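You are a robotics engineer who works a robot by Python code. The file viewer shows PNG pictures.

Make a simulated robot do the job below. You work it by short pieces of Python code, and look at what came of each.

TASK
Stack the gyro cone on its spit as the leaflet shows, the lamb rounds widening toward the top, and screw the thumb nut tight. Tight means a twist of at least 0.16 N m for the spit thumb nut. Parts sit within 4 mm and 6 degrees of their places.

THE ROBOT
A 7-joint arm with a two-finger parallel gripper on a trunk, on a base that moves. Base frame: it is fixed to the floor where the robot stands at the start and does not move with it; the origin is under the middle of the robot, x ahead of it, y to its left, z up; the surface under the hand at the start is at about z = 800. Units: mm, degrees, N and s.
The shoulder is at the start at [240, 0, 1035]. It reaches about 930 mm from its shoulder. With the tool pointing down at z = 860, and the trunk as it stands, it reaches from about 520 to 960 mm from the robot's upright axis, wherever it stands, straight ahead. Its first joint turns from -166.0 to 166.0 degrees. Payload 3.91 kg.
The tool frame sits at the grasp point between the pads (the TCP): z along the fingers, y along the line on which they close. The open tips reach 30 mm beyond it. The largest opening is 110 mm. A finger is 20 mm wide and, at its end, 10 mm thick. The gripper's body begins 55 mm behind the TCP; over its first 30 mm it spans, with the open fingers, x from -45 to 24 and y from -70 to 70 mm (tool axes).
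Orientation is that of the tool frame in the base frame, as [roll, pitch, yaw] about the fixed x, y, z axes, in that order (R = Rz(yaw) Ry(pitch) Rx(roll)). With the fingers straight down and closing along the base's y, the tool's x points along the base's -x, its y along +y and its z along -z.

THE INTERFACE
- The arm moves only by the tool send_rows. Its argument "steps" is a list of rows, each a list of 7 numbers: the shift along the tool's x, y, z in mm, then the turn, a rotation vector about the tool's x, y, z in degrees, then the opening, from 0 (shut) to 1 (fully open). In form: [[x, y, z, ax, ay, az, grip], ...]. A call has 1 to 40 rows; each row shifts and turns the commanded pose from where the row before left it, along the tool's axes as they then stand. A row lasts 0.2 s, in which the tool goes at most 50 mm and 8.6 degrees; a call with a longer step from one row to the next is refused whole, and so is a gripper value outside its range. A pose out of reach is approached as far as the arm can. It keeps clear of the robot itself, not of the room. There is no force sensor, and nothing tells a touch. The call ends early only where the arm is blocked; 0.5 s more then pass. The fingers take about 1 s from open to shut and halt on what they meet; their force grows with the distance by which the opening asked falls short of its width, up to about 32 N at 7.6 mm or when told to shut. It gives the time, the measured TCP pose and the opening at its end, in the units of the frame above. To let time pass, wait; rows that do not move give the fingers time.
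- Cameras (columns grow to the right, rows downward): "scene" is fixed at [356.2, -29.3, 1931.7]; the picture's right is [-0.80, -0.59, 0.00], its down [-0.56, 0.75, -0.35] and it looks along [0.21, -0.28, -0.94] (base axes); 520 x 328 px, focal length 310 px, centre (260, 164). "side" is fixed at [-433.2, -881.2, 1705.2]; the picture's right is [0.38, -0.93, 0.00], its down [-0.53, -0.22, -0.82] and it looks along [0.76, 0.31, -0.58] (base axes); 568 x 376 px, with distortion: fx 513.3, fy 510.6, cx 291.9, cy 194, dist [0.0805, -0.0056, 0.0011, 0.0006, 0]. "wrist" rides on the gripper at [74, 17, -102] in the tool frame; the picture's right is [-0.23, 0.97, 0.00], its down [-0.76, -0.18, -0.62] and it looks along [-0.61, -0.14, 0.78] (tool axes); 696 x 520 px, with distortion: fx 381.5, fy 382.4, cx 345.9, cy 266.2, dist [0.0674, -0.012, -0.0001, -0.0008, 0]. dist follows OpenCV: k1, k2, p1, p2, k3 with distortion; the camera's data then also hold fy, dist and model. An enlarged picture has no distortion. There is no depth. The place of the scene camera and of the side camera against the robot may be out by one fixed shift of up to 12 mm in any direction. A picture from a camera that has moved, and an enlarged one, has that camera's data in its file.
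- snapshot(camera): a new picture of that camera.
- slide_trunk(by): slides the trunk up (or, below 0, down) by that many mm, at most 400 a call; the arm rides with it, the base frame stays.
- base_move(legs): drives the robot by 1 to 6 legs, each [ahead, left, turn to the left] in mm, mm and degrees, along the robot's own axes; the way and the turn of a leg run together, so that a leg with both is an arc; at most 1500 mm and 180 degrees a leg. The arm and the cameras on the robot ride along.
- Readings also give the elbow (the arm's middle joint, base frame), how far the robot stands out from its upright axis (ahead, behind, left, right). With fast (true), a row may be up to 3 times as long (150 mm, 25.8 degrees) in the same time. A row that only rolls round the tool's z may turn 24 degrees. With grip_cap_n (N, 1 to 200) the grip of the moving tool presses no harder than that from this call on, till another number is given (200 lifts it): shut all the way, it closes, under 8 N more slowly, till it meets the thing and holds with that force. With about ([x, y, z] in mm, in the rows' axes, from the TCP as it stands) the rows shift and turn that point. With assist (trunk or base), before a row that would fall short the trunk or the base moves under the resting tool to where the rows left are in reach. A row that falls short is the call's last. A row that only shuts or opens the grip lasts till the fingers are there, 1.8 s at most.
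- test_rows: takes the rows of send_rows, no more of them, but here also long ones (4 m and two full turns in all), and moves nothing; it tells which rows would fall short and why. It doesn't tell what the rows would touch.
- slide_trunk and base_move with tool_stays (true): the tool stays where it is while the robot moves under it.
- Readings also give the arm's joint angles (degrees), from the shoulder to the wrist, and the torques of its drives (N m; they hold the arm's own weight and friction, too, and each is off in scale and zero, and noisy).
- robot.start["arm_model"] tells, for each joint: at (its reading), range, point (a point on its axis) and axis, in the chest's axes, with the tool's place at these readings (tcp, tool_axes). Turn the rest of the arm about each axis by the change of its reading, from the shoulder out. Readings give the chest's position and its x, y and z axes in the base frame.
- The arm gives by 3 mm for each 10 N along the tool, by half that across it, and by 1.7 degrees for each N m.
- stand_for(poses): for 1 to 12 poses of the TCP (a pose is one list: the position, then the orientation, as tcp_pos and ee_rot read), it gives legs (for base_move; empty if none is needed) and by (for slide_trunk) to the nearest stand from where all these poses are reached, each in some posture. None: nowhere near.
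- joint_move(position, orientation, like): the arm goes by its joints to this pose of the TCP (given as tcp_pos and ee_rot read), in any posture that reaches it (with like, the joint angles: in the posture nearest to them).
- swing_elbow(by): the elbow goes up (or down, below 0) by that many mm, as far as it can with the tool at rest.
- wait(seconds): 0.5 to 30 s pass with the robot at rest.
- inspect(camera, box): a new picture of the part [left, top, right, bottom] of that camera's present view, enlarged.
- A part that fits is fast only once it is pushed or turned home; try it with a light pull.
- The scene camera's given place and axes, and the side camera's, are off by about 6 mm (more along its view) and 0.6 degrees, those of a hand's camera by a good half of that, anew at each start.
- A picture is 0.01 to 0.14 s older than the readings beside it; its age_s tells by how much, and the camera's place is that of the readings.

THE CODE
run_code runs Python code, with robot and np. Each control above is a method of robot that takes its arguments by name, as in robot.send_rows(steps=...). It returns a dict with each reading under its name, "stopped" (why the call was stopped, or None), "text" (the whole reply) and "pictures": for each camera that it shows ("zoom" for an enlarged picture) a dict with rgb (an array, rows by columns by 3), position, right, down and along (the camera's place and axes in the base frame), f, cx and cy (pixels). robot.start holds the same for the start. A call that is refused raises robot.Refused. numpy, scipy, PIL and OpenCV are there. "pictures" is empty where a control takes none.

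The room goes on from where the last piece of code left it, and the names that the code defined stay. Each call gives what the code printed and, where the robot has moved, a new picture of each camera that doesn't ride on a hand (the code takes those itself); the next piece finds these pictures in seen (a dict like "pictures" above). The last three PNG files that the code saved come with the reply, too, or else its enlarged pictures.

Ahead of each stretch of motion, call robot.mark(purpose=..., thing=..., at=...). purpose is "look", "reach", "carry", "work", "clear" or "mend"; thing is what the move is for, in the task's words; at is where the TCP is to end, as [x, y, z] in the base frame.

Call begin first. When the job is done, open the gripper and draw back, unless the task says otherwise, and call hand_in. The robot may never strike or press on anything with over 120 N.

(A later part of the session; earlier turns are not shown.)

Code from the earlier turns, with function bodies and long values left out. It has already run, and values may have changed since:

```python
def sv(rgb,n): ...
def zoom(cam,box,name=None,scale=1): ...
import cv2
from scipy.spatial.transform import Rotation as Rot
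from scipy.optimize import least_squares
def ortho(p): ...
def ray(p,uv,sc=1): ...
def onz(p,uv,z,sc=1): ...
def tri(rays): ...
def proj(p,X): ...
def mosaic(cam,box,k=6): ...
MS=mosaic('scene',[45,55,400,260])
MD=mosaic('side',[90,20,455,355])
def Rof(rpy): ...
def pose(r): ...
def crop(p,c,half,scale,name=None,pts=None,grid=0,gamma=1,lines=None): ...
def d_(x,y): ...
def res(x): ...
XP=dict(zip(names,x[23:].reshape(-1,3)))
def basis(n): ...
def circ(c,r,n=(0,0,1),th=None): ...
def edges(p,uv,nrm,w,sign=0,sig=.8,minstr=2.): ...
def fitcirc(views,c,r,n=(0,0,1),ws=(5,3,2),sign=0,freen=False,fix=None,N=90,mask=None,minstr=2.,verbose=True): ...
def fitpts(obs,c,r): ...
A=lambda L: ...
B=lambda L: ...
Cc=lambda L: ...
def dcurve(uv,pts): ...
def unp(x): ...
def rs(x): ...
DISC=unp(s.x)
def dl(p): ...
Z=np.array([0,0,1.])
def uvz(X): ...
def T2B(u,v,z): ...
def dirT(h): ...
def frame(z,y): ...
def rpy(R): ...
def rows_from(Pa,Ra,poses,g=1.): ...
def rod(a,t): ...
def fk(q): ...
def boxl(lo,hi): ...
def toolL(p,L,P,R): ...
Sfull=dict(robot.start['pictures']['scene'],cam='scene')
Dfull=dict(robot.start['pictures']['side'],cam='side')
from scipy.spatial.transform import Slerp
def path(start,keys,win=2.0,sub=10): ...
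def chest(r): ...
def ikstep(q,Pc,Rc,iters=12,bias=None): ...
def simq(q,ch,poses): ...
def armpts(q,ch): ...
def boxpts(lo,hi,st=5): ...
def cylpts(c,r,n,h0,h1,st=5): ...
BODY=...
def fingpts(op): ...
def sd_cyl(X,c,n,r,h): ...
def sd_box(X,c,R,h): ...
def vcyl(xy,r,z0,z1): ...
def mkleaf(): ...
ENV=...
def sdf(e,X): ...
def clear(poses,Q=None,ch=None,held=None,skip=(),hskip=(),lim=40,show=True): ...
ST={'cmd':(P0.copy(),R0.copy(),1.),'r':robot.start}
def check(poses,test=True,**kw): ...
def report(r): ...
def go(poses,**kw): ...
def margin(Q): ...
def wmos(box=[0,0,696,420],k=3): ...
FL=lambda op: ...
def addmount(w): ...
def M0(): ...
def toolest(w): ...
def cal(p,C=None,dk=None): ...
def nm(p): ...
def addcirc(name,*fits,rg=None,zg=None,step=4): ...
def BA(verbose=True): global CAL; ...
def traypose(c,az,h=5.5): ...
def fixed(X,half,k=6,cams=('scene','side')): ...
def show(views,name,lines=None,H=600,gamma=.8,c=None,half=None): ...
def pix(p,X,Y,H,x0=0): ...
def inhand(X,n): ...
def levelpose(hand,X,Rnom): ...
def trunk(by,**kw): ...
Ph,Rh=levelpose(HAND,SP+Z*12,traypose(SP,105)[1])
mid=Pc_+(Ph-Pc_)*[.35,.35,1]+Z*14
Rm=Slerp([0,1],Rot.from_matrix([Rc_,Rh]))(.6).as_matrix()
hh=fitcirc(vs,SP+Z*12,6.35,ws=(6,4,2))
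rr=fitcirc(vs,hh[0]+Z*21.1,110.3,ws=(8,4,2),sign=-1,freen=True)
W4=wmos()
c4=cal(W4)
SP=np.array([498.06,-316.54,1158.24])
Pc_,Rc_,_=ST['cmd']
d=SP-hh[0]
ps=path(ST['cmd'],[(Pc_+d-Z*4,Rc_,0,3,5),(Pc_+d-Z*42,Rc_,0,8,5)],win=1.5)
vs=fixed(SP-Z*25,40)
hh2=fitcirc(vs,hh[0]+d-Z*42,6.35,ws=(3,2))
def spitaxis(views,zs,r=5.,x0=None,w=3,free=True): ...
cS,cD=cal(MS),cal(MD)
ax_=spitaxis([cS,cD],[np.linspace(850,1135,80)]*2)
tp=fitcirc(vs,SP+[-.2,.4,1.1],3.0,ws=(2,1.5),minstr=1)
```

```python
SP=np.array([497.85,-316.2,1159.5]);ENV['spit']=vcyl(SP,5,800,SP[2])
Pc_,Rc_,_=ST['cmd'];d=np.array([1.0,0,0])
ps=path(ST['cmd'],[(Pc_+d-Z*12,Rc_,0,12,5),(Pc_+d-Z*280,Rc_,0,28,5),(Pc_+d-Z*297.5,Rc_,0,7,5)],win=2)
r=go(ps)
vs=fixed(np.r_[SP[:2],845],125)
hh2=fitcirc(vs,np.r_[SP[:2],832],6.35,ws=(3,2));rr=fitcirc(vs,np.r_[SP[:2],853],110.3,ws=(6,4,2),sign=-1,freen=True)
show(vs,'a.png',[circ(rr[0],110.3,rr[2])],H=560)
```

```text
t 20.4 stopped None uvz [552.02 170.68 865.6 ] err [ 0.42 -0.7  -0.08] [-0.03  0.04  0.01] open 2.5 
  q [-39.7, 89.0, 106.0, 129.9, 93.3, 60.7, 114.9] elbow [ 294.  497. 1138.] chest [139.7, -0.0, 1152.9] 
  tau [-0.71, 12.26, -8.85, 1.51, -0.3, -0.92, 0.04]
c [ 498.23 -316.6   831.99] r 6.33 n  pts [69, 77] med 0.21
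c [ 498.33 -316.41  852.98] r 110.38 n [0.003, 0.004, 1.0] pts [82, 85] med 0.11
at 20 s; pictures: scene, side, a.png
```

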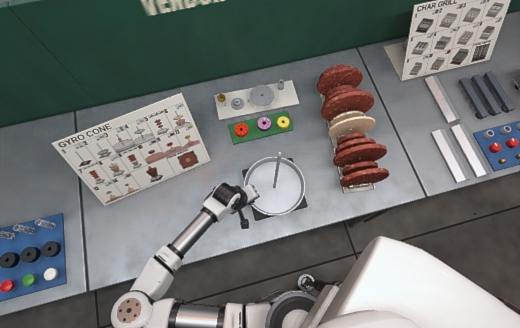

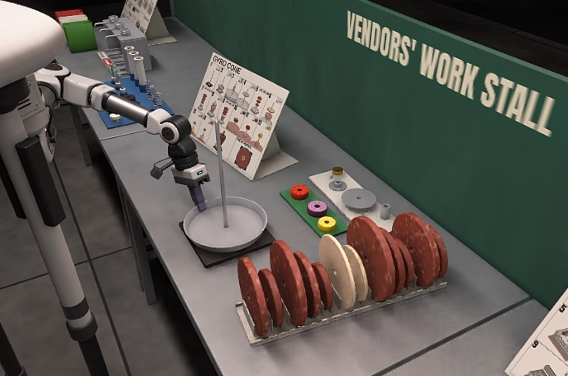

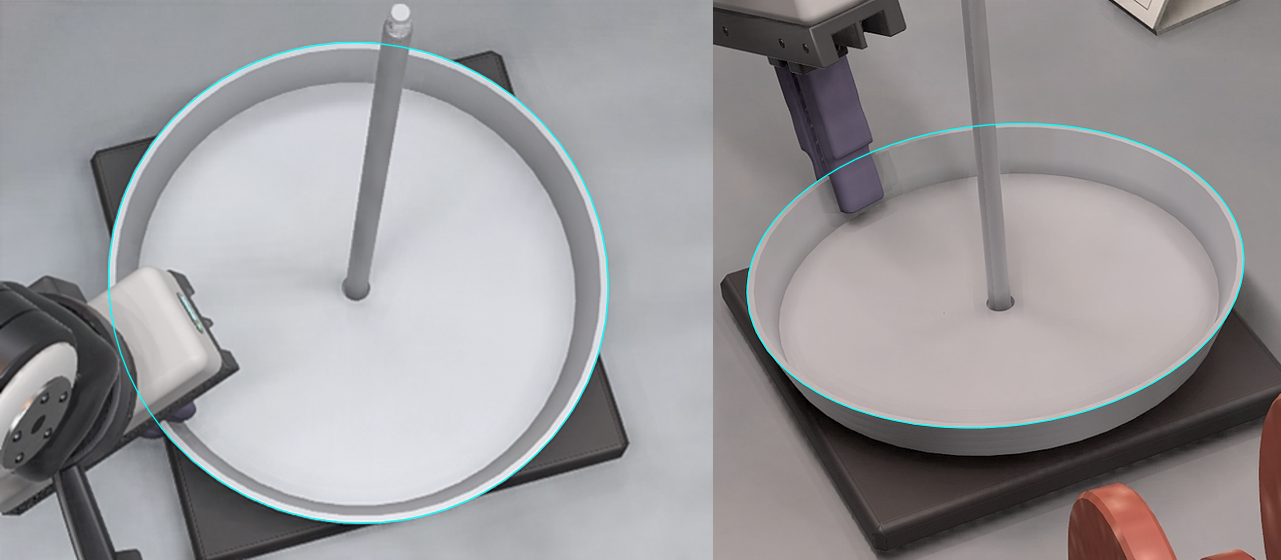

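```python
W5=wmos();addmount(W5)
def Rz(a): a=np.radians(a);c,s=np.cos(a),np.sin(a);return np.array([[c,-s,0],[s,c,0],[0,0,1.]])
def Ry(a): a=np.radians(a);c,s=np.cos(a),np.sin(a);return np.array([[c,0,s],[0,1,0],[-s,0,c]])
LE=np.hypot(35.2,360);AE=np.degrees(np.arctan2(35.2,360));SH=np.array([100.,0,0])
def zyz(M,sg=1):
    b=np.arccos(np.clip(M[2,2],-1,1))*sg;a=np.arctan2(sg*M[1,2],sg*M[0,2]);c=np.arctan2(sg*M[2,1],-sg*M[2,0]);return np.degrees([a,b,c])
def aik(P,R,ch,sig,w6=1):
    P=ch[1].T@(P-ch[0]);R=ch[1].T@R;w=P-R[:,2]*205-SH;d=np.linalg.norm(w)
    if d>2*LE-.5: return None
    half=np.degrees(np.arccos(d/2/LE));q4=2*half+2*AE
    e=np.array([35.2,0,-360]);w0=e+Ry(-q4)@np.array([-35.2,0,-360]);a0=w0/np.linalg.norm(w0);b0=e-a0*(e@a0);b0/=np.linalg.norm(b0)
    a=w/d;up=Z-a*a[2];up/=np.linalg.norm(up);lf=np.cross(up,a);b=up*np.cos(np.radians(sig))+lf*np.sin(np.radians(sig))
    R3=np.stack([a,b,np.cross(a,b)],1)@np.stack([a0,b0,np.cross(a0,b0)],1).T
    q123=-zyz(R3,-1);q567=-zyz((R3@Ry(-q4)).T@R@np.diag([-1,1,-1.]),-w6);return np.r_[q123,q4,q567]
def swivel(q):
    p=fk(q)[2];a=p[5]-p[1];a/=np.linalg.norm(a);up=Z-a*a[2];up/=np.linalg.norm(up);lf=np.cross(up,a);e=p[3]-p[1];return np.degrees(np.arctan2(e@lf,e@up))
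q=np.array(ST['r']['joint angles']);print(swivel(q),aik(*pose(ST['r']),chest(ST['r']),swivel(q)),q)
def stand(u,v,h,z=1155): return T2B(u,v,z)+dirT(h)*137,Rz(h-38.6)
def family(P,R,ch,sigs=np.arange(-180,181,10),m=4):
    out=[]
    for w6 in(1,-1):
        for s in sigs:
            q=aik(P,R,ch,s,w6)
            if q is not None and margin(q).min()>m: out.append((s,w6,q))
    return out
def sidepose(C,psi,th,d):
    t=np.radians(th);R=frame(dirT(psi)*np.sin(t)-Z*np.cos(t),dirT(psi-90));return C-R[:,2]*d,R
def pickpose(k,phi,ov,s=1):
    d=DISC[k];f=np.radians(phi);n=d['n'];t=np.cross(Z,n);t/=np.linalg.norm(t);up=np.cross(n,t);o=up*np.cos(f)+t*np.sin(f)
    return d['c']+o*(d['R']-ov+30),frame(-o,n*s)
def placepose(k,psi,ov,z,t=1):
    o=dirT(psi);return np.r_[SP[:2],z]-o*(DISC[k]['R']-ov+30),frame(o,Z*t)
def rng(f):
    o={}
    for s,w,q in f:o.setdefault(w,[]).append(int(s))
    return {w:(min(v),max(v),len(v)) for w,v in o.items()}
ENV['tray']=vcyl(SP,110,828,853)
for st in[(50,-380,0),(50,-440,0),(50,-500,0),(60,-500,15)]:
    ch=stand(*st);print(st,'shoulder',uvz(ch[0]+ch[1]@SH))
    for psi in(-10,0,10): print('  sleeve',psi,rng(family(*sidepose(np.array([731.5,-696,834]),psi,55,15),ch)),'plate',rng(family(*sidepose(np.array([766,-609,828]),psi+15,55,20),ch)))
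    for psi in(25,40,55): print('  tilted place',psi,rng(family(*sidepose(SP+Z*35,psi,55,15),ch)),rng(family(*sidepose(SP-Z*300,psi,55,15),ch)),'flat',rng(family(*placepose(8,psi,45,1180),ch)),rng(family(*placepose(5,psi,25,920),ch)))
    for k in(12,10,2,1): print('  pick',k,[(phi,rng(family(*pickpose(k,phi,30),ch))) for phi in(-35,0,35)])
```

```text
84.01235343634993 [-39.63  89.08 105.82 129.86  93.16  60.77 114.96] [-39.7  89.  106.  129.9  93.3  60.7 114.9]
(50, -380, 0) shoulder [ 287. -380. 1155.]
  sleeve -10 {1: (-180, 180, 24), -1: (-180, 180, 28)} plate {1: (-180, 180, 23), -1: (-180, 180, 23)}
  sleeve 0 {1: (-180, 180, 21), -1: (-180, 180, 25)} plate {1: (-90, 170, 19), -1: (-180, 180, 26)}
  sleeve 10 {1: (-90, 170, 19), -1: (-180, 180, 26)} plate {1: (-110, 130, 18), -1: (-170, 150, 26)}
  tilted place 25 {1: (-90, 160, 13), -1: (-90, 140, 11)} {1: (-180, 180, 22), -1: (-180, 180, 27)} flat {1: (-180, 180, 17), -1: (-180, 180, 18)} {1: (-170, 170, 16), -1: (-170, 170, 13)}
  tilted place 40 {1: (-110, 150, 14), -1: (-110, 150, 14)} {1: (-60, 170, 11), -1: (-180, 180, 27)} flat {} {1: (-160, 120, 17), -1: (-160, 120, 15)}
  tilted place 55 {1: (-130, 140, 15), -1: (-130, 140, 15)} {-1: (-160, 160, 26)} flat {} {1: (-160, 130, 16), -1: (-160, 130, 16)}
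  pick 12 [(-35, {1: (-180, 180, 24), -1: (-180, 180, 22)}), (0, {1: (-140, 140, 22), -1: (-140, 140, 22)}), (35, {})]
  pick 10 [(-35, {1: (-160, 90, 19), -1: (-160, 90, 18)}), (0, {1: (-120, 120, 18), -1: (-120, 120, 18)}), (35, {1: (-80, 140, 16), -1: (-80, 140, 15)})]
  pick 2 [(-35, {}), (0, {1: (-110, 110, 12), -1: (-90, 110, 8)}), (35, {1: (-80, 120, 12), -1: (-80, 120, 12)})]
  pick 1 [(-35, {}), (0, {}), (35, {1: (-80, 120, 10), -1: (-80, 120, 10)})]
(50, -440, 0) shoulder [ 287. -440. 1155.]
  sleeve -10 {1: (-180, 180, 24), -1: (-180, 180, 28)} plate {1: (-180, 180, 24), -1: (-180, 180, 28)}
  sleeve 0 {1: (-180, 180, 24), -1: (-180, 180, 29)} plate {1: (-180, 180, 23), -1: (-180, 180, 25)}
  sleeve 10 {1: (-180, 180, 21), -1: (-180, 180, 26)} plate {1: (-110, 150, 20), -1: (-180, 180, 27)}
  tilted place 25 {1: (-90, 170, 14), -1: (-90, 100, 4)} {1: (-180, 180, 23), -1: (-180, 180, 26)} flat {1: (-180, 180, 18), -1: (-180, 180, 18)} {1: (-180, 180, 22), -1: (-180, 180, 18)}
  tilted place 40 {1: (-120, 170, 17), -1: (-120, 150, 15)} {1: (-180, 180, 16), -1: (-180, 180, 27)} flat {1: (-180, 180, 15), -1: (-180, 180, 23)} {1: (-170, 140, 18), -1: (-170, 140, 19)}
  tilted place 55 {1: (-140, 150, 17), -1: (-140, 150, 17)} {-1: (-170, 160, 27)} flat {-1: (-180, 180, 23)} {1: (-170, 140, 20), -1: (-170, 140, 20)}
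  pick 12 [(-35, {1: (-180, 180, 26), -1: (-180, 180, 24)}), (0, {1: (-150, 150, 24), -1: (-150, 150, 24)}), (35, {})]
  pick 10 [(-35, {1: (-170, 100, 21), -1: (-170, 100, 20)}), (0, {1: (-120, 120, 18), -1: (-120, 120, 18)}), (35, {1: (-80, 140, 16), -1: (-80, 140, 15)})]
  pick 2 [(-35, {}), (0, {1: (-110, 110, 12), -1: (-110, 110, 12)}), (35, {1: (-80, 120, 12), -1: (-80, 120, 12)})]
  pick 1 [(-35, {}), (0, {1: (-110, 110, 12), -1: (-110, 110, 12)}), (35, {1: (-80, 110, 9), -1: (-80, 110, 9)})]
(50, -500, 0) shoulder [ 287. -500. 1155.]
  sleeve -10 {} plate {}
  sleeve 0 {1: (-180, 180, 24), -1: (-180, 180, 28)} plate {1: (-180, 180, 24), -1: (-180, 180, 28)}
  sleeve 10 {1: (-180, 180, 24), -1: (-180, 180, 23)} plate {1: (-110, 170, 22), -1: (-180, 180, 24)}
  tilted place 25 {1: (-180, 180, 17), -1: (-180, 180, 7)} {1: (-180, 180, 23), -1: (-180, 180, 26)} flat {1: (-180, 180, 20), -1: (-180, 180, 20)} {1: (-180, 180, 24), -1: (-180, 180, 20)}
  tilted place 40 {1: (-180, 180, 20), -1: (-170, 140, 16)} {1: (-180, 180, 19), -1: (-180, 180, 27)} flat {1: (-180, 180, 18), -1: (-180, 180, 23)} {1: (-180, 180, 22), -1: (-180, 180, 24)}
  tilted place 55 {1: (-140, 160, 18), -1: (-160, 160, 20)} {1: (-70, 120, 8), -1: (-170, 150, 26)} flat {-1: (-180, 180, 23)} {1: (-180, 180, 22), -1: (-180, 180, 25)}
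  pick 12 [(-35, {1: (-180, 180, 26), -1: (-180, 180, 28)}), (0, {1: (-160, 160, 26), -1: (-180, 180, 30)}), (35, {})]
  pick 10 [(-35, {1: (-170, 100, 21), -1: (-170, 100, 20)}), (0, {1: (-130, 130, 20), -1: (-130, 130, 20)}), (35, {1: (-80, 140, 16), -1: (-80, 140, 15)})]
  pick 2 [(-35, {}), (0, {1: (-110, 110, 12), -1: (-110, 110, 12)}), (35, {1: (-80, 110, 11), -1: (-80, 110, 11)})]
  pick 1 [(-35, {}), (0, {1: (-110, 110, 12), -1: (-110, 110, 12)}), (35, {1: (-80, 110, 11), -1: (-80, 110, 11)})]
(60, -500, 15) shoulder [ 288.92 -438.66 1155.  ]
  sleeve -10 {1: (-180, 180, 24), -1: (-180, 180, 28)} plate {1: (-180, 180, 24), -1: (-180, 180, 28)}
  sleeve 0 {1: (-180, 180, 24), -1: (-180, 180, 29)} plate {1: (-180, 180, 23), -1: (-180, 180, 25)}
  sleeve 10 {1: (-180, 180, 21), -1: (-180, 180, 26)} plate {1: (-110, 150, 20), -1: (-180, 180, 27)}
  tilted place 25 {1: (-90, 170, 14), -1: (-90, 100, 4)} {1: (-180, 180, 23), -1: (-180, 180, 26)} flat {1: (-180, 180, 18), -1: (-180, 180, 18)} {1: (-180, 180, 22), -1: (-180, 180, 18)}
  tilted place 40 {1: (-110, 170, 16), -1: (-110, 150, 14)} {1: (-180, 180, 16), -1: (-180, 180, 27)} flat {1: (-180, 180, 15), -1: (-180, 180, 23)} {1: (-170, 160, 20), -1: (-170, 160, 21)}
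  tilted place 55 {1: (-140, 150, 17), -1: (-140, 150, 17)} {-1: (-170, 160, 27)} flat {-1: (-180, 180, 23)} {1: (-170, 150, 21), -1: (-170, 160, 22)}
  pick 12 [(-35, {1: (-180, 180, 24), -1: (-180, 180, 22)}), (0, {1: (-150, 150, 24), -1: (-150, 150, 24)}), (35, {})]
  pick 10 [(-35, {1: (-170, 100, 21), -1: (-170, 100, 20)}), (0, {1: (-120, 120, 18), -1: (-120, 120, 18)}), (35, {1: (-80, 140, 16), -1: (-80, 140, 15)})]
  pick 2 [(-35, {}), (0, {1: (-110, 110, 12), -1: (-110, 110, 12)}), (35, {1: (-80, 120, 12), -1: (-80, 120, 12)})]
  pick 1 [(-35, {}), (0, {1: (-110, 110, 12), -1: (-110, 110, 12)}), (35, {1: (-80, 110, 9), -1: (-80, 110, 9)})]
at 20 s; pictures: 205_zoom.png, 206_zoom.png, 207_zoom.png
```

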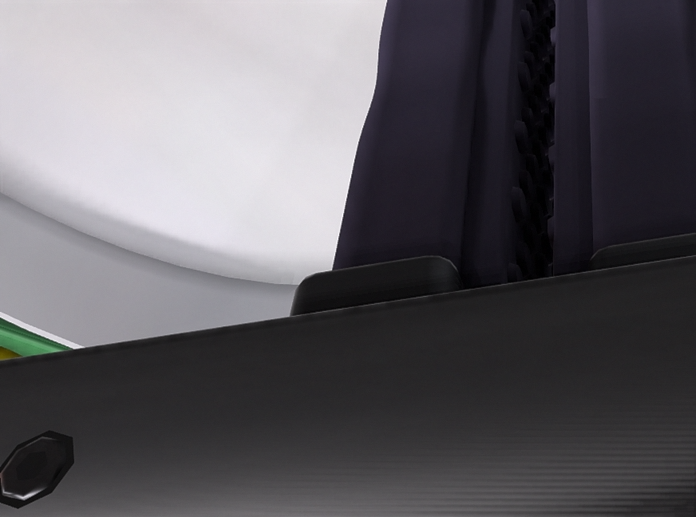

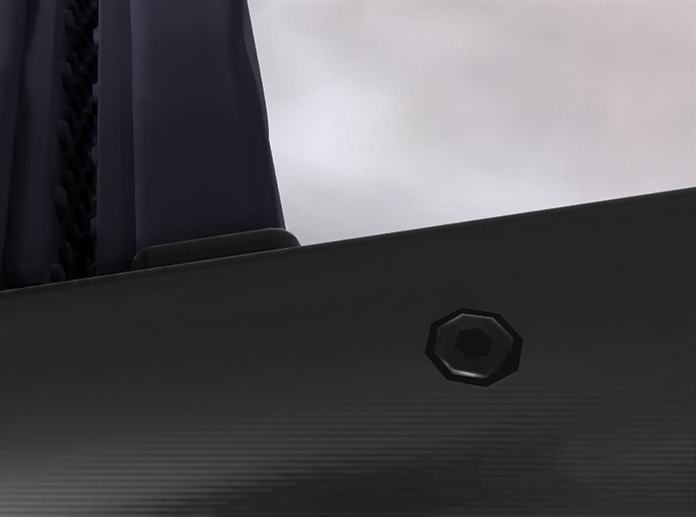

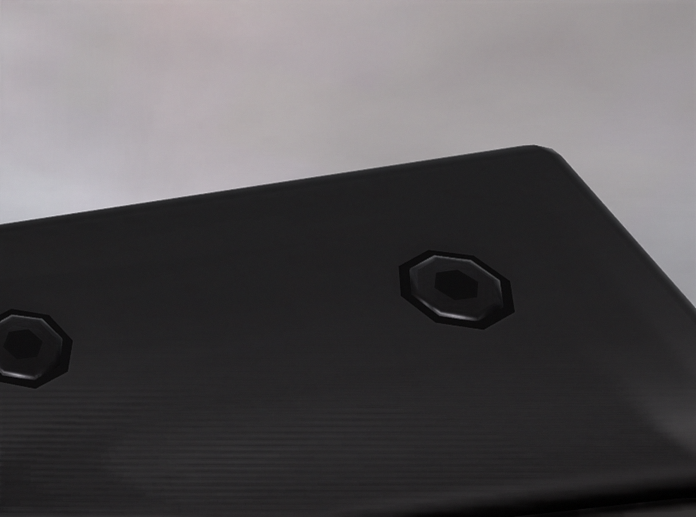

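```python
cDf=cal(Dfull)
for uv in[(36,185),(60,265),(82,325),(5,285),(18,345)]:
    o,d=ray(cDf,uv);print(uv,[(o+d*(y-o[1])/d[1]).round(0) for y in(-240,-180,180)])
def legclear(Q):
    """nearest approach of the arm's links to the two front legs and the body, chest frame"""
    m=1e9
    for q in Q:
        p=fk(q)[2];X=np.vstack([np.linspace(p[1],p[3],10)[2:],np.linspace(p[3],p[5],10)])
        for y in(-200,200): m=min(m,np.linalg.norm(X[:,:2]-[-10,y],axis=1).min()-65-45)
        m=min(m,sd_box(X,np.array([-100,0,300.]),np.eye(3),np.array([200,250,100])).min()-65)
    return m
def rep(tag,Q,E,poses,ch,**kw):
    print(tag,'err %.0f'%E.max(),'marg',margin(Q).round(0),'sw',[int(swivel(q)) for q in Q[np.linspace(0,len(Q)-1,5).astype(int)]],'leg %.0f'%legclear(Q),'qend',Q[-1].round(0));clear(poses,Q,ch,**kw)
SL=np.array([731.5,-696.6,834]);PL=np.array([765.9,-609.2,828.4])
def smallcycle(C,psi1,psi2,d,zlow,th=55):
    P1,R1=sidepose(C,psi1,th,d);P2,R2=sidepose(SP+Z*40,psi2,th,d);P3,_=sidepose(np.r_[SP[:2],zlow],psi2,th,d)
    mid=P2+(P1-P2)*[.3,.3,0]+Z*10;Rm=Slerp([0,1],Rot.from_matrix([R1,R2]))(.7).as_matrix()
    return path((P1,R1,.25),[(P1+Z*50,R1,.25,45,8),(mid,Rm,.25,45,8),(P2,R2,.25,45,8),(P3,R2,.25,45,8)],win=0),(P1,R1)
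for st in[(50,-400,0),(60,-480,15)]:
  ch=stand(*st)
  for s0 in(-50,60,100,140):
    for psi2 in(25,45):
        ps,p1=smallcycle(SL,0,psi2,15,862);q=aik(*p1,ch,s0);Q,E=simq(q,ch,ps);rep('%s s0 %d psi2 %d q0 %s'%(st,s0,psi2,q.round(0)),Q,E,ps,ch,skip=('sleeve','tray','mat','table','spitbase'),lim=30)
```

```text
(36, 185) [array([  56., -240., 1225.]), array([ 102., -180., 1181.]), array([377., 180., 914.])]
(60, 265) [array([  50., -240., 1055.]), array([  95., -180.,  995.]), array([366., 180., 633.])]
(82, 325) [array([  53., -240.,  891.]), array([  99., -180.,  815.]), array([373., 180., 362.])]
(5, 285) [array([ -52., -240., 1101.]), array([ -16., -180., 1045.]), array([199., 180., 709.])]
(18, 345) [array([ -71., -240.,  978.]), array([ -37., -180.,  910.]), array([167., 180., 505.])]
(50, -400, 0) s0 -50 psi2 25 q0 [  -7.   94. -133.   62. -135.   48.  108.] err 0 marg [144.   0.  16.  25.  16.  26.  44.] sw [-49, -46, -65, -63, -64] leg 100 qend [ -20.   98. -122.  116. -148.   86.  128.]
  clear: fing-spit 9@15
(50, -400, 0) s0 -50 psi2 45 q0 [  -7.   94. -133.   62. -135.   48.  108.] err 0 marg [150.   0.  16.  19.   2.  44.  59.] sw [-49, -46, -64, -63, -68] leg 100 qend [  -8.   95. -121.  122. -162.   71.  113.]
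  clear: fing-spit 9@16
(50, -400, 0) s0 60 psi2 25 q0 [-57.  90. 124.  62.  84.   5. -12.] err 0 marg [29.  0.  2. 25. 54. 84.  6.] sw [57, 44, 62, 62, 82] leg -99 qend [-128.   85.  113.  116.  -38.  -22.  136.]
  clear: fing-spit 9@15
(50, -400, 0) s0 60 psi2 45 q0 [-57.  90. 124.  62.  84.   5. -12.] err 160 marg [32.  0.  1. 19. 81. 69. 45.] sw [57, 28, 62, 65, 82] leg -104 qend [-123.   85.  115.  122.  -14.  -45.  100.]
  clear: fing-spit 9@16
(50, -400, 0) s0 100 psi2 25 q0 [-63.  70.  91.  62. 110.  25.  -2.] err 0 marg [ 29.  28.  47.  25.  35.  55. 146.] sw [99, 98, 98, 103, 108] leg -98 qend [-135.   63.  100.  116.  129.   39.  -13.]
  clear: fing-spit 9@15
(50, -400, 0) s0 100 psi2 45 q0 [-63.  70.  91.  62. 110.  25.  -2.] err 0 marg [ 33.  28.  43.  19.   4.  44. 120.] sw [99, 99, 98, 100, 107] leg -98 qend [-131.   64.  104.  122.  160.   52.  -52.]
  clear: fing-spit 9@16
(50, -400, 0) s0 140 psi2 25 q0 [-56.  51.  52.  62. 129.  43.  15.] err 0 marg [ 50.  58.  95.  25.  25.  17. 144.] sw [139, 143, 144, 152, 168] leg -40 qend [-114.   14.   48.  116.  139.   76.   28.]
  clear: fore-d1 -29@0, upper-d1 -17@0, fore-d3 -4@0, fing-spit 9@15, fore-d2 18@0
(50, -400, 0) s0 140 psi2 45 q0 [-56.  51.  52.  62. 129.  43.  15.] err 0 marg [ 47.  59.  90.  19.   1.   9. 148.] sw [139, 143, 143, 149, 171] leg -31 qend [-117.    9.   57.  122.  163.   72.    7.]
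  clear: fore-d1 -29@0, upper-d1 -17@0, fore-d3 -4@0, fing-spit 9@16, fore-d2 18@0
(60, -480, 15) s0 -50 psi2 25 q0 [   6.   93. -133.   59. -133.   48.  107.] err 0 marg [146.   0.  16.  28.  18.  26.  45.] sw [-49, -47, -62, -63, -64] leg 101 qend [  -7.   97. -122.  112. -146.   86.  127.]
  clear: fing-spit 9@15
(60, -480, 15) s0 -50 psi2 45 q0 [   6.   93. -133.   59. -133.   48.  107.] err 0 marg [139.   0.  16.  22.   3.  44.  59.] sw [-49, -46, -65, -63, -68] leg 99 qend [   4.   95. -121.  119. -161.   71.  113.]
  clear: fing-spit 9@16
(60, -480, 15) s0 60 psi2 25 q0 [-42.  89. 124.  59.  55.   6.  18.] err 18 marg [ 45.   0.  12.  28.  26.  85. 129.] sw [55, 42, 62, 62, 80] leg -79 qend [-112.   86.  113.  112.  138.   20.  -41.]
  clear: fing-spit 9@15
(60, -480, 15) s0 60 psi2 45 q0 [-42.  89. 124.  59.  55.   6.  18.] err 134 marg [48.  1.  2. 22.  3. 70. 95.] sw [55, 29, 63, 65, 89] leg -71 qend [-111.   79.  110.  119.  161.   45.  -69.]
  clear: fing-spit 9@16
(60, -480, 15) s0 100 psi2 25 q0 [-48.  70.  90.  59. 104.  25.   4.] err 0 marg [ 46.  27.  47.  28.  39.  58. 149.] sw [99, 96, 96, 101, 105] leg -82 qend [-118.   66.  100.  112.  125.   36.  -11.]
  clear: fing-spit 9@15
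(60, -480, 15) s0 100 psi2 45 q0 [-48.  70.  90.  59. 104.  25.   4.] err 0 marg [ 49.  26.  43.  22.   6.  48. 120.] sw [99, 97, 95, 97, 105] leg -70 qend [-115.   66.  104.  119.  158.   49.  -52.]
  clear: fing-spit 9@16
(60, -480, 15) s0 140 psi2 25 q0 [-41.  52.  51.  59. 126.  43.  19.] err 0 marg [ 66.  58.  96.  28.  27.  18. 144.] sw [139, 142, 144, 152, 166] leg 10 qend [-98.  17.  48. 112. 137.  75.  28.]
  clear: fore-d1 -36@0, upper-d1 -23@0, fore-d3 -11@0, fing-spit 9@15, fore-d2 12@0, upper-d2 28@0
(60, -480, 15) s0 140 psi2 45 q0 [-41.  52.  51.  59. 126.  43.  19.] err 0 marg [ 63.  58.  90.  22.   3.  12. 149.] sw [139, 143, 143, 149, 168] leg 16 qend [-101.   13.   57.  119.  161.   71.    6.]
  clear: fore-d1 -36@0, upper-d1 -23@0, fore-d3 -11@0, fing-spit 9@16, fore-d2 12@0, upper-d2 28@0
at 20 s; pictures: none, as the robot has not moved
```

```python
ORDER=[5,10,2,7,12,4,9,1,6,11,3,8]
def occl(q,ch,X,P,R):
    a=armpts(q,ch);pts=np.vstack([np.linspace(a[1],a[3],14),np.linspace(a[3],a[5],14)]);o=[]
    for cam in(cal(Sfull),cDf):
        d=cam['position']-X;L=np.linalg.norm(d);d=d/L;f=lambda Y:np.linalg.norm((Y-X)-np.outer(np.clip((Y-X)@d,0,L),d),axis=1).min()
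        o.append(int(min(f(pts)-55,f(BODY@R.T+P))))
    return o
def discpts(k,P,R,c=None,n=None):
    d=DISC[k];c=d['c'] if c is None else c;n=d['n'] if n is None else n
    X=np.vstack([cylpts(c,d['R'],n,-d['T']/2,d['T']/2,6)]+[cylpts(c,r_,n,h_,h_+.1,8) for r_ in np.arange(20,d['R']-5,12) for h_ in(-d['T']/2,d['T']/2)]);return (X-P)@R
def roundkeys(k,phi,ov,psi,s,left,g=.15,zh=None):
    P1,R1=pickpose(k,phi,ov,s);d=DISC[k];zh=zh or SP[2]+d['T']/2+9;P2,R2=placepose(k,psi,ov,zh,s)
    cin=R1.T@(d['c']-P1);top=max([DISC[j]['c'][2]+DISC[j]['R'] for j in left if j!=k]+[850]);c1=np.r_[d['c'][:2],top+d['R']+12]
    c2=P2+R2@cin;Sl=Slerp([0,1],Rot.from_matrix([R1,R2]));Rm=Sl(.72).as_matrix();dv=(c1-c2)*[1,1,0];dv/=np.linalg.norm(dv)
    cm=c2+dv*(d['R']+45)+Z*(22+d['R']*.2)
    return (P1,R1),[(P1+Z*50,R1,g,25,8),(c1-R1@cin,R1,g,45,8),(cm-Rm@cin,Rm,g,45,7.5),(P2+Z*14,R2,g,40,7.5),(P2,R2,g,12,7.5)]
PHI={5:-30,10:-30,2:30,7:-30,12:-15,4:0,9:0,1:15,6:0,11:-10,3:0,8:0};OV={5:20,10:20,2:20,7:20,12:28,4:28,9:28,1:30,6:30,11:30,3:30,8:30}
for st,psi,s in[((50,-440,0),30,1),((50,-440,0),30,-1)]:
    ch=stand(*st);left=list(ORDER);z=902;print(st,psi,s)
    for k in ORDER:
        p1,keys=roundkeys(k,PHI[k],OV[k],psi,s,left);z+=DISC[k]['T'];keys.append(placepose(k,psi,OV[k],z+5,s)+(.15,45,8))
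        ps=path(p1+(.15,),keys,win=0);q=aik(*p1,ch,-60,-1)
        if q is None: print(k,'unreach');continue
        Q,E=simq(q,ch,ps);ih=int(np.argmin([np.linalg.norm(p[0]-keys[-2][0]) for p in ps]))
        rep('%d occl %s q0 %s'%(k,occl(Q[ih],ch,SP+Z*22,*ps[ih][:2]),q.round(0)),Q,E,ps,ch,skip=['d%d'%j for j in ORDER if j not in left or j==k]+['sleeve','plate','platehub','rack'],lim=25);left.remove(k)
```

```text
(50, -440, 0) 30 1
5 occl [101, 54] q0 [  50.  111. -114.  127.  109.  -30.  157.] err 177 marg [101.   1.  37.  11.  31.   1.   0.] sw [-60, -63, -66, -96, -125] leg 64 qend [  -5.   46. -105.  116.  -46.  -94.  172.]
  clear: fore-d1 -59@23, fore-d3 -44@22, upper-d3 -41@23, fore-d2 -22@23, upper-d1 -11@24, upper-d2 -0@23, upper-d4 3@22, fore-d4 3@22, fing-d6 7@0, fing-d4 10@0, body-tray 13@24, body-d3 18@0, body-d6 24@0
10 occl [105, 55] q0 [  37.  105. -117.   85.  137.  -46.  123.] err 127 marg [116.   1.  32.  15.  17.   0.   0.] sw [-59, -62, -67, -98, -122] leg 86 qend [  -7.   49. -105.  118.  -44.  -97.  172.]
  clear: fore-d1 -59@24, upper-d3 -45@23, fore-d3 -45@23, fore-d2 -21@24, upper-d1 -11@24, upper-d2 0@24, upper-d4 2@23, fore-d4 2@23, fing-d11 6@0, fing-d9 10@0, body-d8 18@0
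2 occl [113, -11] q0 [   4.  112. -112.  116.  113.  -89. -162.] err 0 marg [125.   0.  10.  16.  35.   1.   5.] sw [-59, -64, -66, -57, -48] leg 31 qend [ -39.  106. -137.  120.   19. -114. -125.]
  clear: fing-d1 9@0, fing-d3 9@0
7 occl [114, 65] q0 [  48.  111. -112.  112.  126.  -38.  139.] err 167 marg [107.   1.  37.  10.  23.   1.   3.] sw [-60, -64, -66, -115, -122] leg 73 qend [  -8.   50. -103.  121.  -42. -100.  169.]
  clear: fore-d1 -61@23, upper-d3 -49@21, fore-d3 -49@21, upper-d1 -12@23, upper-d4 -1@21, fore-d4 -1@21, fing-d8 7@0, fing-d6 17@0, body-d8 24@0
12 occl [107, 57] q0 [  20.  103. -117.   58.  129.  -66.  124.] err 149 marg [127.   0.  30.  16.  29.   1.   0.] sw [-59, -57, -66, -98, -115] leg 92 qend [ -10.   57. -103.  122.  -37. -103.  172.]
  clear: fore-d1 -60@24, upper-d3 -45@24, fore-d3 -45@24, upper-d1 -1@24, upper-d4 2@24, fore-d4 2@24, fing-d11 10@0
4 occl [115, -12] q0 [  32.  117. -105.  125.  105.  -64. -176.] err 10 marg [128.   0.  17.  12.  55.   1.   0.] sw [-92, -98, -76, -57, -52] leg 29 qend [ -34.  108. -130.  124.   18. -114. -132.]
  clear: fing-d3 8@0
9 occl [118, 67] q0 [  24.  111. -112.   87.  113.  -70.  152.] err 156 marg [131.   0.  37.  14.  40.   1.   6.] sw [-59, -64, -68, -103, -118] leg 92 qend [ -11.   56.  -99.  126.  -36. -105.  166.]
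  clear: fore-d1 -54@23, upper-d3 -53@22, fore-d3 -53@22, upper-d1 -7@23, fing-d8 8@0
1 occl [120, -18] q0 [  15.  118. -102.  132.  112.  -77. -155.] err 0 marg [131.   0.  20.  12.  33.   0.  10.] sw [-59, -66, -65, -59, -52] leg -13 qend [ -33.  112. -127.  127.   21. -115. -133.]
  clear: 
6 occl [125, 72] q0 [  32.  116. -105.  113.  110.  -67.  170.] err 141 marg [126.   1.  45.  11.  41.   2.   2.] sw [-59, -68, -69, -100, -124] leg 82 qend [ -12.   51.  -93.  128.  -39. -104.  159.]
  clear: upper-d3 -49@19, fore-d3 -49@19
11 occl [127, 73] q0 [  24.  109. -114.   71.  123.  -67.  135.] err 188 marg [126.   0.  34.  13.  32.   0.   7.] sw [-60, -60, -68, -107, -119] leg 90 qend [ -13.   57.  -93.  129.  -34. -108.  161.]
  clear: upper-d3 -55@21, fore-d3 -55@21
3 occl [130, -19] q0 [  35.  120.  -97.  130.  110.  -66. -174.] err 0 marg [126.   0.  26.   9.  43.   1.   0.] sw [-70, -84, -65, -61, -52] leg -7 qend [ -30.  116. -121.  130.   25. -114. -136.]
  clear: 
8 occl [137, 80] q0 [  28.  115. -107.   95.  115.  -72.  156.] err 113 marg [127.   1.  42.  11.  45.   1.   1.] sw [-59, -63, -68, -99, -126] leg 73 qend [ -16.   52.  -86.  131.  -37. -107.  152.]
  clear: 
(50, -440, 0) 30 -1
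5 occl [101, -15] q0 [  50.  111. -114.  127.  109.  -30.  -23.] err 0 marg [101.   0.  13.   8.  31.   1. 125.] sw [-60, -63, -62, -55, -57] leg 62 qend [ -34.   96. -134.  116.    8. -114.   47.]
  clear: fing-d6 7@0, fing-d4 10@0, body-tray 13@24, body-d3 18@0, body-d6 24@0
10 occl [105, -17] q0 [  37.  105. -117.   85.  137.  -46.  -57.] err 0 marg [116.   0.  12.  15.  17.   1. 115.] sw [-59, -62, -63, -54, -53] leg 86 qend [ -36.  101. -135.  118.   13. -114.   50.]
  clear: fing-d11 6@0, fing-d9 10@0, body-d8 18@0
2 occl [113, -11] q0 [   4.  112. -112.  116.  113.  -89.   18.] err 0 marg [125.   0.  10.  16.  35.   1. 117.] sw [-59, -64, -66, -57, -48] leg 31 qend [ -39.  106. -137.  120.   19. -114.   55.]
  clear: fing-d1 9@0, fing-d3 9@0
7 occl [114, -14] q0 [  48.  111. -112.  112.  126.  -38.  -41.] err 0 marg [107.   0.  10.  10.  23.   1. 117.] sw [-60, -64, -64, -55, -47] leg 67 qend [ -39.  107. -137.  121.   20. -114.   55.]
  clear: fing-d8 7@0, fing-d6 17@0, body-d8 24@0
12 occl [107, -16] q0 [  20.  103. -117.   58.  129.  -66.  -56.] err 0 marg [127.   0.  15.  16.  29.   1. 115.] sw [-59, -57, -64, -56, -52] leg 92 qend [ -35.  106. -132.  122.   16. -114.   49.]
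  clear: fing-d11 10@0
4 occl [115, -13] q0 [  32.  117. -105.  125.  105.  -64.    4.] err 0 marg [123.   0.  17.  12.  40.   1. 123.] sw [-59, -67, -64, -57, -52] leg 29 qend [ -34.  108. -130.  124.   18. -114.   49.]
  clear: fing-d3 8@0
9 occl [118, -16] q0 [  24.  111. -112.   87.  113.  -70.  -28.] err 0 marg [131.   0.  19.  15.  40.   1. 124.] sw [-59, -64, -66, -57, -52] leg 73 qend [ -33.  110. -128.  126.   19. -114.   48.]
  clear: fing-d8 8@0
1 occl [120, -18] q0 [  15.  118. -102.  132.  112.  -77.   25.] err 0 marg [131.   0.  20.  12.  33.   0. 125.] sw [-59, -66, -65, -59, -52] leg -12 qend [ -33.  111. -127.  127.   21. -115.   47.]
  clear: 
6 occl [125, -13] q0 [  32.  116. -105.  113.  110.  -67.  -10.] err 0 marg [126.   0.  21.  12.  41.   1. 125.] sw [-59, -68, -65, -59, -52] leg 44 qend [ -32.  113. -126.  128.   22. -114.   47.]
  clear: 
11 occl [127, -17] q0 [  24.  109. -114.   71.  123.  -67.  -45.] err 0 marg [126.   0.  24.  14.  32.   1. 124.] sw [-60, -60, -66, -59, -52] leg 76 qend [ -31.  114. -123.  129.   23. -114.   46.]
  clear: 
3 occl [130, -19] q0 [ 35. 120. -97. 130. 110. -66.   6.] err 0 marg [122.   0.  26.   9.  35.   1. 128.] sw [-60, -69, -65, -61, -52] leg -7 qend [ -30.  116. -121.  130.   25. -114.   44.]
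  clear: 
8 occl [137, -15] q0 [  28.  115. -107.   95.  115.  -72.  -24.] err 0 marg [128.   0.  28.  12.  45.   1. 128.] sw [-59, -63, -64, -59, -52] leg 51 qend [ -30.  118. -119.  131.   26. -114.   44.]
  clear:
at 20 s; pictures: none, as the robot has not moved
```

```python
def scan(st,psi,ks=(5,2,12,1,8),s=-1,s0=-65):
    ch=stand(*st);left=list(ORDER);z=902;print(st,psi,s)
    for k in ORDER:
        z+=DISC[k]['T']
        if k in ks:
            p1,keys=roundkeys(k,PHI[k],OV[k],psi,s,left);keys.append(placepose(k,psi,OV[k],z+5,s)+(.15,45,8))
            ps=path(p1+(.15,),keys,win=0);q=aik(*p1,ch,s0,-1)
            if q is None: print(k,'unreach');left.remove(k);continue
            Q,E=simq(q,ch,ps);ih=int(np.argmin([np.linalg.norm(p[0]-keys[-2][0]) for p in ps]))
            b=clear(ps,Q,ch,skip=['d%d'%j for j in ORDER if j not in left or j==k]+['sleeve','plate','platehub','rack','tray'],lim=45,show=False)
            print('  ',k,'occl',occl(Q[ih],ch,SP+Z*22,*ps[ih][:2]),'err %.0f'%E.max(),margin(Q).round(0),'q4 %.0f'%Q[:,3].min(),'sw',int(swivel(Q[ih])),int(swivel(Q[-1])),'leg %.0f'%legclear(Q),[(a,int(v[0]),v[1]) for a,v in b.items() if v[1]>2])
        left.remove(k)
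for st in[(50,-480,0),(50,-550,0),(50,-480,0,1090)]:
    for psi in(45,58): scan(st,psi)
```

```text
(50, -480, 0) 45 -1
   5 occl [109, 19] err 0 [109.   0.  13.  11.  38.  16. 130.] q4 117 sw -55 -58 leg 78 [(('fing', 'spit'), 29, 19), (('body', 'd1'), 28, 24), (('body', 'spitbase'), 44, 24), (('fore', 'd1'), 24, 24)]
   2 occl [120, 32] err 0 [141.   0.  17.  15.  35.   5. 134.] q4 105 sw -58 -60 leg 36 [(('fing', 'spit'), 39, 22), (('body', 'd1'), 26, 27), (('fore', 'd1'), 42, 27)]
   12 occl [116, 20] err 0 [131.   0.  19.  16.  34.  16. 119.] q4 47 sw -55 -58 leg 95 [(('fing', 'spit'), 36, 20), (('body', 'd1'), 38, 24)]
   1 occl [129, 24] err 0 [144.   0.  24.  11.  35.  11. 136.] q4 115 sw -57 -58 leg -4 []
   8 occl [144, 28] err 0 [133.   0.  32.  10.  49.  16. 137.] q4 90 sw -56 -57 leg 75 []
(50, -480, 0) 58 -1
   5 occl [115, 1] err 0 [109.   0.  16.  10.  37.  33. 136.] q4 120 sw -59 -65 leg 74 [(('fing', 'spit'), 29, 20), (('fore', 'd1'), -21, 25), (('body', 'd1'), 23, 25), (('body', 'spitbase'), 44, 25), (('fore', 'd2'), 33, 25), (('fore', 'd3'), 21, 25)]
   2 occl [126, 10] err 0 [154.   0.  22.  10.  35.   5. 143.] q4 105 sw -67 -71 leg 37 [(('fing', 'spit'), 39, 23), (('body', 'd1'), 19, 28), (('fore', 'd1'), -7, 28), (('fore', 'd3'), 30, 28)]
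   12 occl [122, 2] err 0 [129.   0.  23.  13.  34.  31. 119.] q4 47 sw -62 -66 leg 93 [(('fing', 'spit'), 36, 21), (('fore', 'd1'), 11, 24), (('body', 'd1'), 32, 24), (('body', 'd3'), 40, 24)]
   1 occl [136, 7] err 0 [148.   0.  28.   6.  34.  11. 144.] q4 115 sw -63 -67 leg 15 []
   8 occl [150, 22] err 0 [128.   0.  35.   7.  49.  35. 144.] q4 90 sw -62 -64 leg 90 []
(50, -550, 0) 45 -1
   5 occl [109, 27] err 0 [122.   0.  16.  20.  43.  22. 131.] q4 105 sw -54 -57 leg 90 [(('fing', 'spit'), 29, 19), (('body', 'd1'), 28, 24), (('body', 'spitbase'), 44, 24), (('fore', 'd1'), 25, 24)]
   2 occl [120, 33] err 0 [134.   0.  20.  27.  36.   3. 135.] q4 93 sw -59 -61 leg 75 [(('fing', 'spit'), 39, 22), (('body', 'd1'), 26, 27), (('fore', 'd1'), 41, 27)]
   12 occl [116, 27] err 0 [133.   0.  20.  28.  35.  22. 121.] q4 39 sw -55 -57 leg 100 [(('fing', 'spit'), 36, 20), (('body', 'd1'), 38, 24)]
   1 occl [129, 34] err 0 [137.   0.  26.  22.  36.  11. 138.] q4 104 sw -58 -59 leg 41 []
   8 occl [144, 37] err 0 [139.   0.  31.  22.  48.  21. 139.] q4 83 sw -56 -57 leg 98 []
(50, -550, 0) 58 -1
   5 occl [115, 1] err 0 [121.   0.  19.  18.  42.  37. 135.] q4 109 sw -59 -64 leg 93 [(('fing', 'spit'), 29, 20), (('fore', 'd1'), -19, 25), (('body', 'd1'), 23, 25), (('body', 'spitbase'), 44, 25), (('fore', 'd2'), 35, 25), (('fore', 'd3'), 29, 25)]
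   2 occl [126, 10] err 0 [148.   0.  25.  22.  36.   3. 142.] q4 93 sw -66 -70 leg 71 [(('fing', 'spit'), 39, 23), (('body', 'd1'), 19, 28), (('fore', 'd1'), -4, 28), (('fore', 'd3'), 37, 28)]
   12 occl [122, 2] err 0 [141.   0.  24.  24.  35.  30. 121.] q4 38 sw -61 -65 leg 99 [(('fing', 'spit'), 36, 21), (('fore', 'd1'), 12, 24), (('body', 'd1'), 32, 24), (('body', 'd3'), 40, 24)]
   1 occl [136, 7] err 0 [150.   0.  30.  17.  36.  12. 144.] q4 105 sw -64 -67 leg 36 []
   8 occl [150, 22] err 0 [142.   0.  35.  18.  48.  34. 144.] q4 83 sw -62 -64 leg 98 []
(50, -480, 0, 1090) 45 -1
   5 occl [109, 28] err 0 [108.   0.  22.  17.  30.  18. 136.] q4 118 sw -59 -61 leg 75 [(('fing', 'spit'), 29, 19), (('body', 'd1'), 28, 24), (('fore', 'd1'), 8, 24), (('body', 'spitbase'), 44, 24), (('fore', 'd3'), 41, 24)]
   2 occl [120, 33] err 72 [146.   1.  27.  16.  34.   2. 141.] q4 106 sw -63 -64 leg 35 [(('fing', 'spit'), 39, 22), (('body', 'd1'), 26, 27), (('fore', 'd1'), 25, 27)]
   12 occl [116, 31] err 0 [132.   0.  28.  16.  32.  18. 116.] q4 36 sw -59 -61 leg 93 [(('fing', 'spit'), 36, 20), (('body', 'd1'), 38, 24)]
   1 occl [129, 36] err 0 [148.   0.  35.  14.  31.   2. 142.] q4 108 sw -60 -61 leg -5 []
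   8 occl [144, 45] err 0 [133.   0.  43.  12.  44.  20. 144.] q4 87 sw -59 -59 leg 56 []
(50, -480, 0, 1090) 58 -1
   5 occl [115, 1] err 0 [108.   0.  24.  14.  30.  36. 142.] q4 117 sw -61 -68 leg 72 [(('fing', 'spit'), 29, 20), (('fore', 'd1'), -33, 25), (('body', 'd1'), 23, 25), (('fore', 'd3'), 8, 25), (('body', 'spitbase'), 44, 25), (('fore', 'd2'), 22, 25)]
   2 occl [126, 10] err 71 [154.   1.  33.  12.  34.   1. 154.] q4 106 sw -75 -80 leg 35 [(('fing', 'spit'), 39, 23), (('body', 'd1'), 19, 28), (('fore', 'd1'), -22, 28), (('fore', 'd3'), 9, 28)]
   12 occl [122, 2] err 0 [129.   0.  32.  13.  32.  22. 116.] q4 35 sw -63 -68 leg 92 [(('fing', 'spit'), 36, 21), (('fore', 'd1'), 7, 24), (('body', 'd1'), 32, 24), (('body', 'd3'), 40, 24), (('fore', 'd3'), 42, 24)]
   1 occl [136, 7] err 0 [148.   0.  41.  11.  31.   2. 148.] q4 108 sw -70 -74 leg 13 []
   8 occl [150, 22] err 0 [128.   0.  47.   8.  44.  29. 148.] q4 87 sw -62 -65 leg 88 []
at 20 s; pictures: none, as the robot has not moved
```

```python
for v in(-470,-500):
    ch=stand(55,v,0)
    for C,d,nm_,zl,sk in((SL,15,'sleeve',862,('sleeve',)),(PL,20,'plate',900,('sleeve','plate','platehub'))):
        for psi1 in((0,10) if nm_=='sleeve' else (10,20,28)):
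            ps,p1=smallcycle(C,psi1,40,d,zl);g=(40 if nm_=='sleeve' else 110)/110;ps=[(p1[0],p1[1],g)]+[(a,b,g) for a,b,_ in ps];q=aik(*p1,ch,-48,-1)
            if q is None: print('unreach');continue
            Q,E=simq(q,ch,ps);ih=int(np.argmin([np.linalg.norm(p[0]-sidepose(SP+Z*40,40,55,d)[0]) for p in ps]))
            rep('%s v %d psi1 %d occl %s q0 %s'%(nm_,v,psi1,occl(Q[ih],ch,SP+Z*55,*ps[ih][:2]),q.round(0)),Q,E,ps,ch,skip=sk+('table','spitbase'),lim=32)
```

```text
sleeve v -470 psi1 0 occl [26, -41] q0 [ -18.   90. -135.   49.   54.  -47.  -77.] err 0 marg [143.   0.  12.  32.  96.  41.  78.] sw [-47, -45, -61, -62, -65] leg 99 qend [ -21.   96. -121.  109.   27.  -72.  -64.]
  clear: fing-tray -8@22, fing-plate 7@0, fing-mat 11@0, body-tray 12@22, fing-spit 15@21, fing-pin3 22@0, body-plate 25@0, fore-d8 27@0, body-mat 31@0
sleeve v -470 psi1 10 occl [26, -41] q0 [ -13.   92. -135.   55.   47.  -39.  -78.] err 0 marg [143.   0.  12.  32.  96.  41.  76.] sw [-47, -45, -61, -62, -65] leg 99 qend [ -21.   96. -121.  109.   27.  -72.  -64.]
  clear: fing-tray -8@22, fore-d8 4@0, fing-plate 10@0, fing-mat 11@0, body-tray 12@22, fing-spit 15@18, fing-pin3 23@0, fore-d6 30@0, body-plate 30@0, body-mat 31@0
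plate v -470 psi1 10 occl [27, -41] q0 [ -26.   88. -134.   42.   56.  -41.  -84.] err 0 marg [138.   0.  12.  31.  96.  41.  76.] sw [-47, -45, -63, -62, -65] leg 99 qend [ -20.  100. -117.  112.   31.  -73.  -66.]
  clear: fing-pin2 2@0, fing-mat 8@0, fing-pin3 13@0, body-onion 14@0, fing-washerf 16@0, body-lemon 25@0, body-matg 28@0, fing-washer 29@0
plate v -470 psi1 20 occl [27, -41] q0 [ -21.   90. -135.   49.   50.  -33.  -84.] err 0 marg [143.   1.  12.  31.  96.  40.  73.] sw [-47, -45, -62, -63, -65] leg 100 qend [ -19.  100. -117.  112.   31.  -74.  -66.]
  clear: fing-mat 8@0, fing-pin2 9@0, fing-pin3 15@0, fing-washerf 21@0, body-onion 24@0, body-lemon 26@0, body-matg 28@0, fing-washer 30@0
plate v -470 psi1 28 occl [27, -40] q0 [ -18.   91. -135.   51.   46.  -26.  -86.] err 0 marg [145.   0.  12.  31.  95.  40.  72.] sw [-48, -44, -61, -63, -65] leg 101 qend [ -19.  100. -117.  112.   31.  -74.  -66.]
  clear: fing-mat 8@0, fing-pin2 16@0, fing-pin3 18@0, body-onion 23@0, body-lemon 25@0, fing-washerf 26@0, body-matg 28@0, fing-onion 30@0, body-mat 31@0, fore-d8 31@0
sleeve v -500 psi1 0 occl [26, -44] q0 [ -23.   87. -134.   39.   58.  -46.  -82.] err 0 marg [139.   0.  13.  37.  96.  42.  77.] sw [-47, -45, -62, -62, -64] leg 98 qend [ -25.   96. -121.  103.   29.  -70.  -65.]
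  clear: fing-tray -8@22, fing-plate 7@0, fing-mat 11@0, body-tray 12@22, fing-spit 15@21, fing-pin3 22@0, body-plate 25@0, fore-d8 26@0, fore-d6 28@0, body-mat 31@0
sleeve v -500 psi1 10 occl [26, -43] q0 [ -18.   90. -135.   48.   52.  -38.  -82.] err 0 marg [139.   0.  12.  38.  96.  42.  75.] sw [-47, -46, -61, -62, -65] leg 99 qend [ -25.   96. -121.  103.   29.  -70.  -65.]
  clear: fing-tray -8@22, fore-d8 2@0, fing-plate 10@0, fing-mat 11@0, body-tray 12@22, fing-spit 15@18, fore-d6 23@0, fing-pin3 23@0, body-plate 30@0, body-mat 31@0
plate v -500 psi1 10 occl [27, -44] q0 [ -33.   83. -134.   26.   65.  -39.  -94.] err 0 marg [131.   0.  12.  24.  96.  41.  75.] sw [-47, -43, -63, -62, -64] leg 98 qend [ -24.  100. -118.  107.   33.  -72.  -67.]
  clear: fing-pin2 2@0, fing-mat 8@0, fing-pin3 13@0, body-onion 14@0, fore-d3 15@0, fing-washerf 16@0, body-lemon 25@0, body-matg 28@0, fing-washer 29@0
plate v -500 psi1 20 occl [27, -43] q0 [ -26.   87. -134.   38.   57.  -32.  -92.] err 0 marg [138.   0.  13.  36.  95.  42.  73.] sw [-47, -45, -59, -62, -64] leg 99 qend [ -24.  100. -117.  107.   33.  -72.  -67.]
  clear: fing-mat 8@0, fing-pin2 9@0, fing-pin3 15@0, fing-washerf 21@0, body-onion 24@0, body-lemon 26@0, body-matg 28@0, fing-washer 30@0
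plate v -500 psi1 28 occl [27, -43] q0 [ -23.   88. -135.   42.   55.  -24.  -95.] err 0 marg [141.   1.  12.  37.  95.  41.  71.] sw [-47, -45, -63, -62, -65] leg 100 qend [ -23.  100. -117.  107.   33.  -72.  -67.]
  clear: fing-mat 8@0, fing-pin2 16@0, fing-pin3 18@0, body-onion 23@0, body-lemon 25@0, fing-washerf 26@0, fore-d6 28@0, body-matg 28@0, fing-onion 30@0, fore-d8 31@0, body-mat 31@0
at 20 s; pictures: none, as the robot has not moved
```

```python
from scipy.optimize import minimize
chN=stand(55,-485,0,1153);chA=chest(ST['r']);qnow=np.array(ST['r']['joint angles'])
def jpath(qa,qb,ch,n=16,g=.35):
    Q=np.linspace(qa,qb,n);ps=[]
    for q in Q:
        p,R,_,_=fk(q);ps.append((ch[1]@p+ch[0],ch[1]@R,g))
    X=np.array([p[0] for p in ps]);d=X[-1]-X[0];t=np.clip((X-X[0])@d/(d@d),0,1);dev=np.linalg.norm(X-X[0]-np.outer(t,d),axis=1).max()
    return Q,ps,dev,min(X[0,2],X[-1,2])-X[:,2].min(),np.linalg.norm(np.diff(X,axis=0),axis=1).sum()
Pc_,Rc_,_=ST['cmd']
def rise(Pa,Ra): 
    return path((Pc_,Rc_,14/110),[(Pc_-Rc_[:,2]*35,Rc_,14/110,18,6),(Pc_-Rc_[:,2]*80+Z*30,Rc_,20/110,40,7),(Pa,Ra,38/110,45,7.5)],win=2)
res_=[]
for (u,v,z) in[(620,300,1240)]:
  for hd,th,ro in[(0,50,60),(0,50,90),(20,60,90),(20,60,60),(20,70,120),(-20,50,90)]:
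    Ra=sidepose(Z,hd,th,0)[1]@Rz(180-ro);Pa=T2B(u,v,z);ps=rise(Pa,Ra);Q,E=simq(qnow,chA,ps)
    print(hd,th,ro,len(ps),'err %.0f'%E.max(),Q[-1].round(0),'sw',int(swivel(Q[-1])),'elb',uvz(armpts(Q[-1],chA)[3]).round(0),'after',uvz(jpath(Q[-1],Q[-1]+1,chN)[1][0][0]).round(0))
for zc,uc,vc in[(1120,930,-110),(1050,960,-100)]:
    Pz,Rzz=T2B(uc,vc,zc),sidepose(SL,0,55,15)[1]
    for s0 in(-50,-70):
        q=aik(Pz,Rzz,chN,s0,-1);P1,R1=sidepose(SL,0,55,15);ps=path((Pz,Rzz,.35),[(P1+Z*50,R1,.35,40,7),(P1,R1,.35,20,7)]);Q,E=simq(q,chN,ps);rep('%d %d q %s'%(zc,s0,q.round(0)),Q,E,ps,chN,skip=('sleeve','table'),lim=30)
```

```text
0 50 60 14 err 0 [-62. 111.  60. 127.  86.  58.  78.] sw 81 elb [ 157.  479. 1298.] after [ 724. -637. 1240.]
0 50 90 17 err 0 [-64. 115.  62. 127.  84.  54.  49.] sw 77 elb [ 147.  469. 1318.] after [ 724. -637. 1240.]
20 60 90 20 err 0 [-59. 116.  62. 135. 110.  67.  13.] sw 73 elb [ 173.  468. 1324.] after [ 724. -637. 1240.]
20 60 60 17 err 0 [-60. 116.  62. 135. 110.  67.  43.] sw 72 elb [ 172.  466. 1327.] after [ 724. -637. 1240.]
20 70 120 23 err 0 [-54. 102.  62. 141. 127.  77. -17.] sw 86 elb [ 200.  499. 1247.] after [ 724. -637. 1240.]
-20 50 90 15 err 0 [-62. 106.  62. 121.  69.  55.  80.] sw 88 elb [ 155.  491. 1267.] after [ 724. -637. 1240.]
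1120 -50 q [  -5.  120. -118.   77.   69.  -63.  -88.] err 0 marg [145.   5.  16.  43.  96.  52.  85.] sw [-50, -50, -51, -52, -52] leg 114 qend [ -19.   88. -131.   45.   53.  -48.  -81.]
  clear: fing-plate 8@10, fing-mat 11@10, fing-pin3 22@10, fore-d8 24@10, body-plate 25@10, fore-d6 28@10
1120 -70 q [  -0.  109. -101.   77.   55.  -74.  -94.] err 0 marg [149.  16.  33.  43. 109.  41.  78.] sw [-70, -70, -70, -70, -70] leg 128 qend [ -15.   82. -114.   45.   40.  -53.  -87.]
  clear: fing-plate 8@10, fing-mat 11@10, fore-d6 13@10, fore-d8 16@10, fing-pin3 22@10, body-plate 25@10
1050 -50 q [  -9.  113. -124.   70.   65.  -59.  -86.] err 0 marg [145.  12.  15.  43. 100.  57.  87.] sw [-50, -50, -50, -50, -50] leg 124 qend [ -19.   88. -132.   45.   54.  -48.  -80.]
  clear: fing-plate 8@8, fing-mat 11@8, fing-pin3 22@8, body-plate 25@8, fore-d8 25@8, fore-d6 29@8
1050 -70 q [  -4.  102. -106.   70.   51.  -68.  -93.] err 0 marg [149.  22.  33.  43. 114.  47.  80.] sw [-70, -70, -70, -70, -70] leg 137 qend [ -15.   82. -114.   45.   40.  -53.  -87.]
  clear: fing-plate 8@8, fing-mat 11@8, fore-d6 13@8, fore-d8 16@8, fing-pin3 22@8, body-plate 25@8
at 20 s; pictures: none, as the robot has not moved
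```

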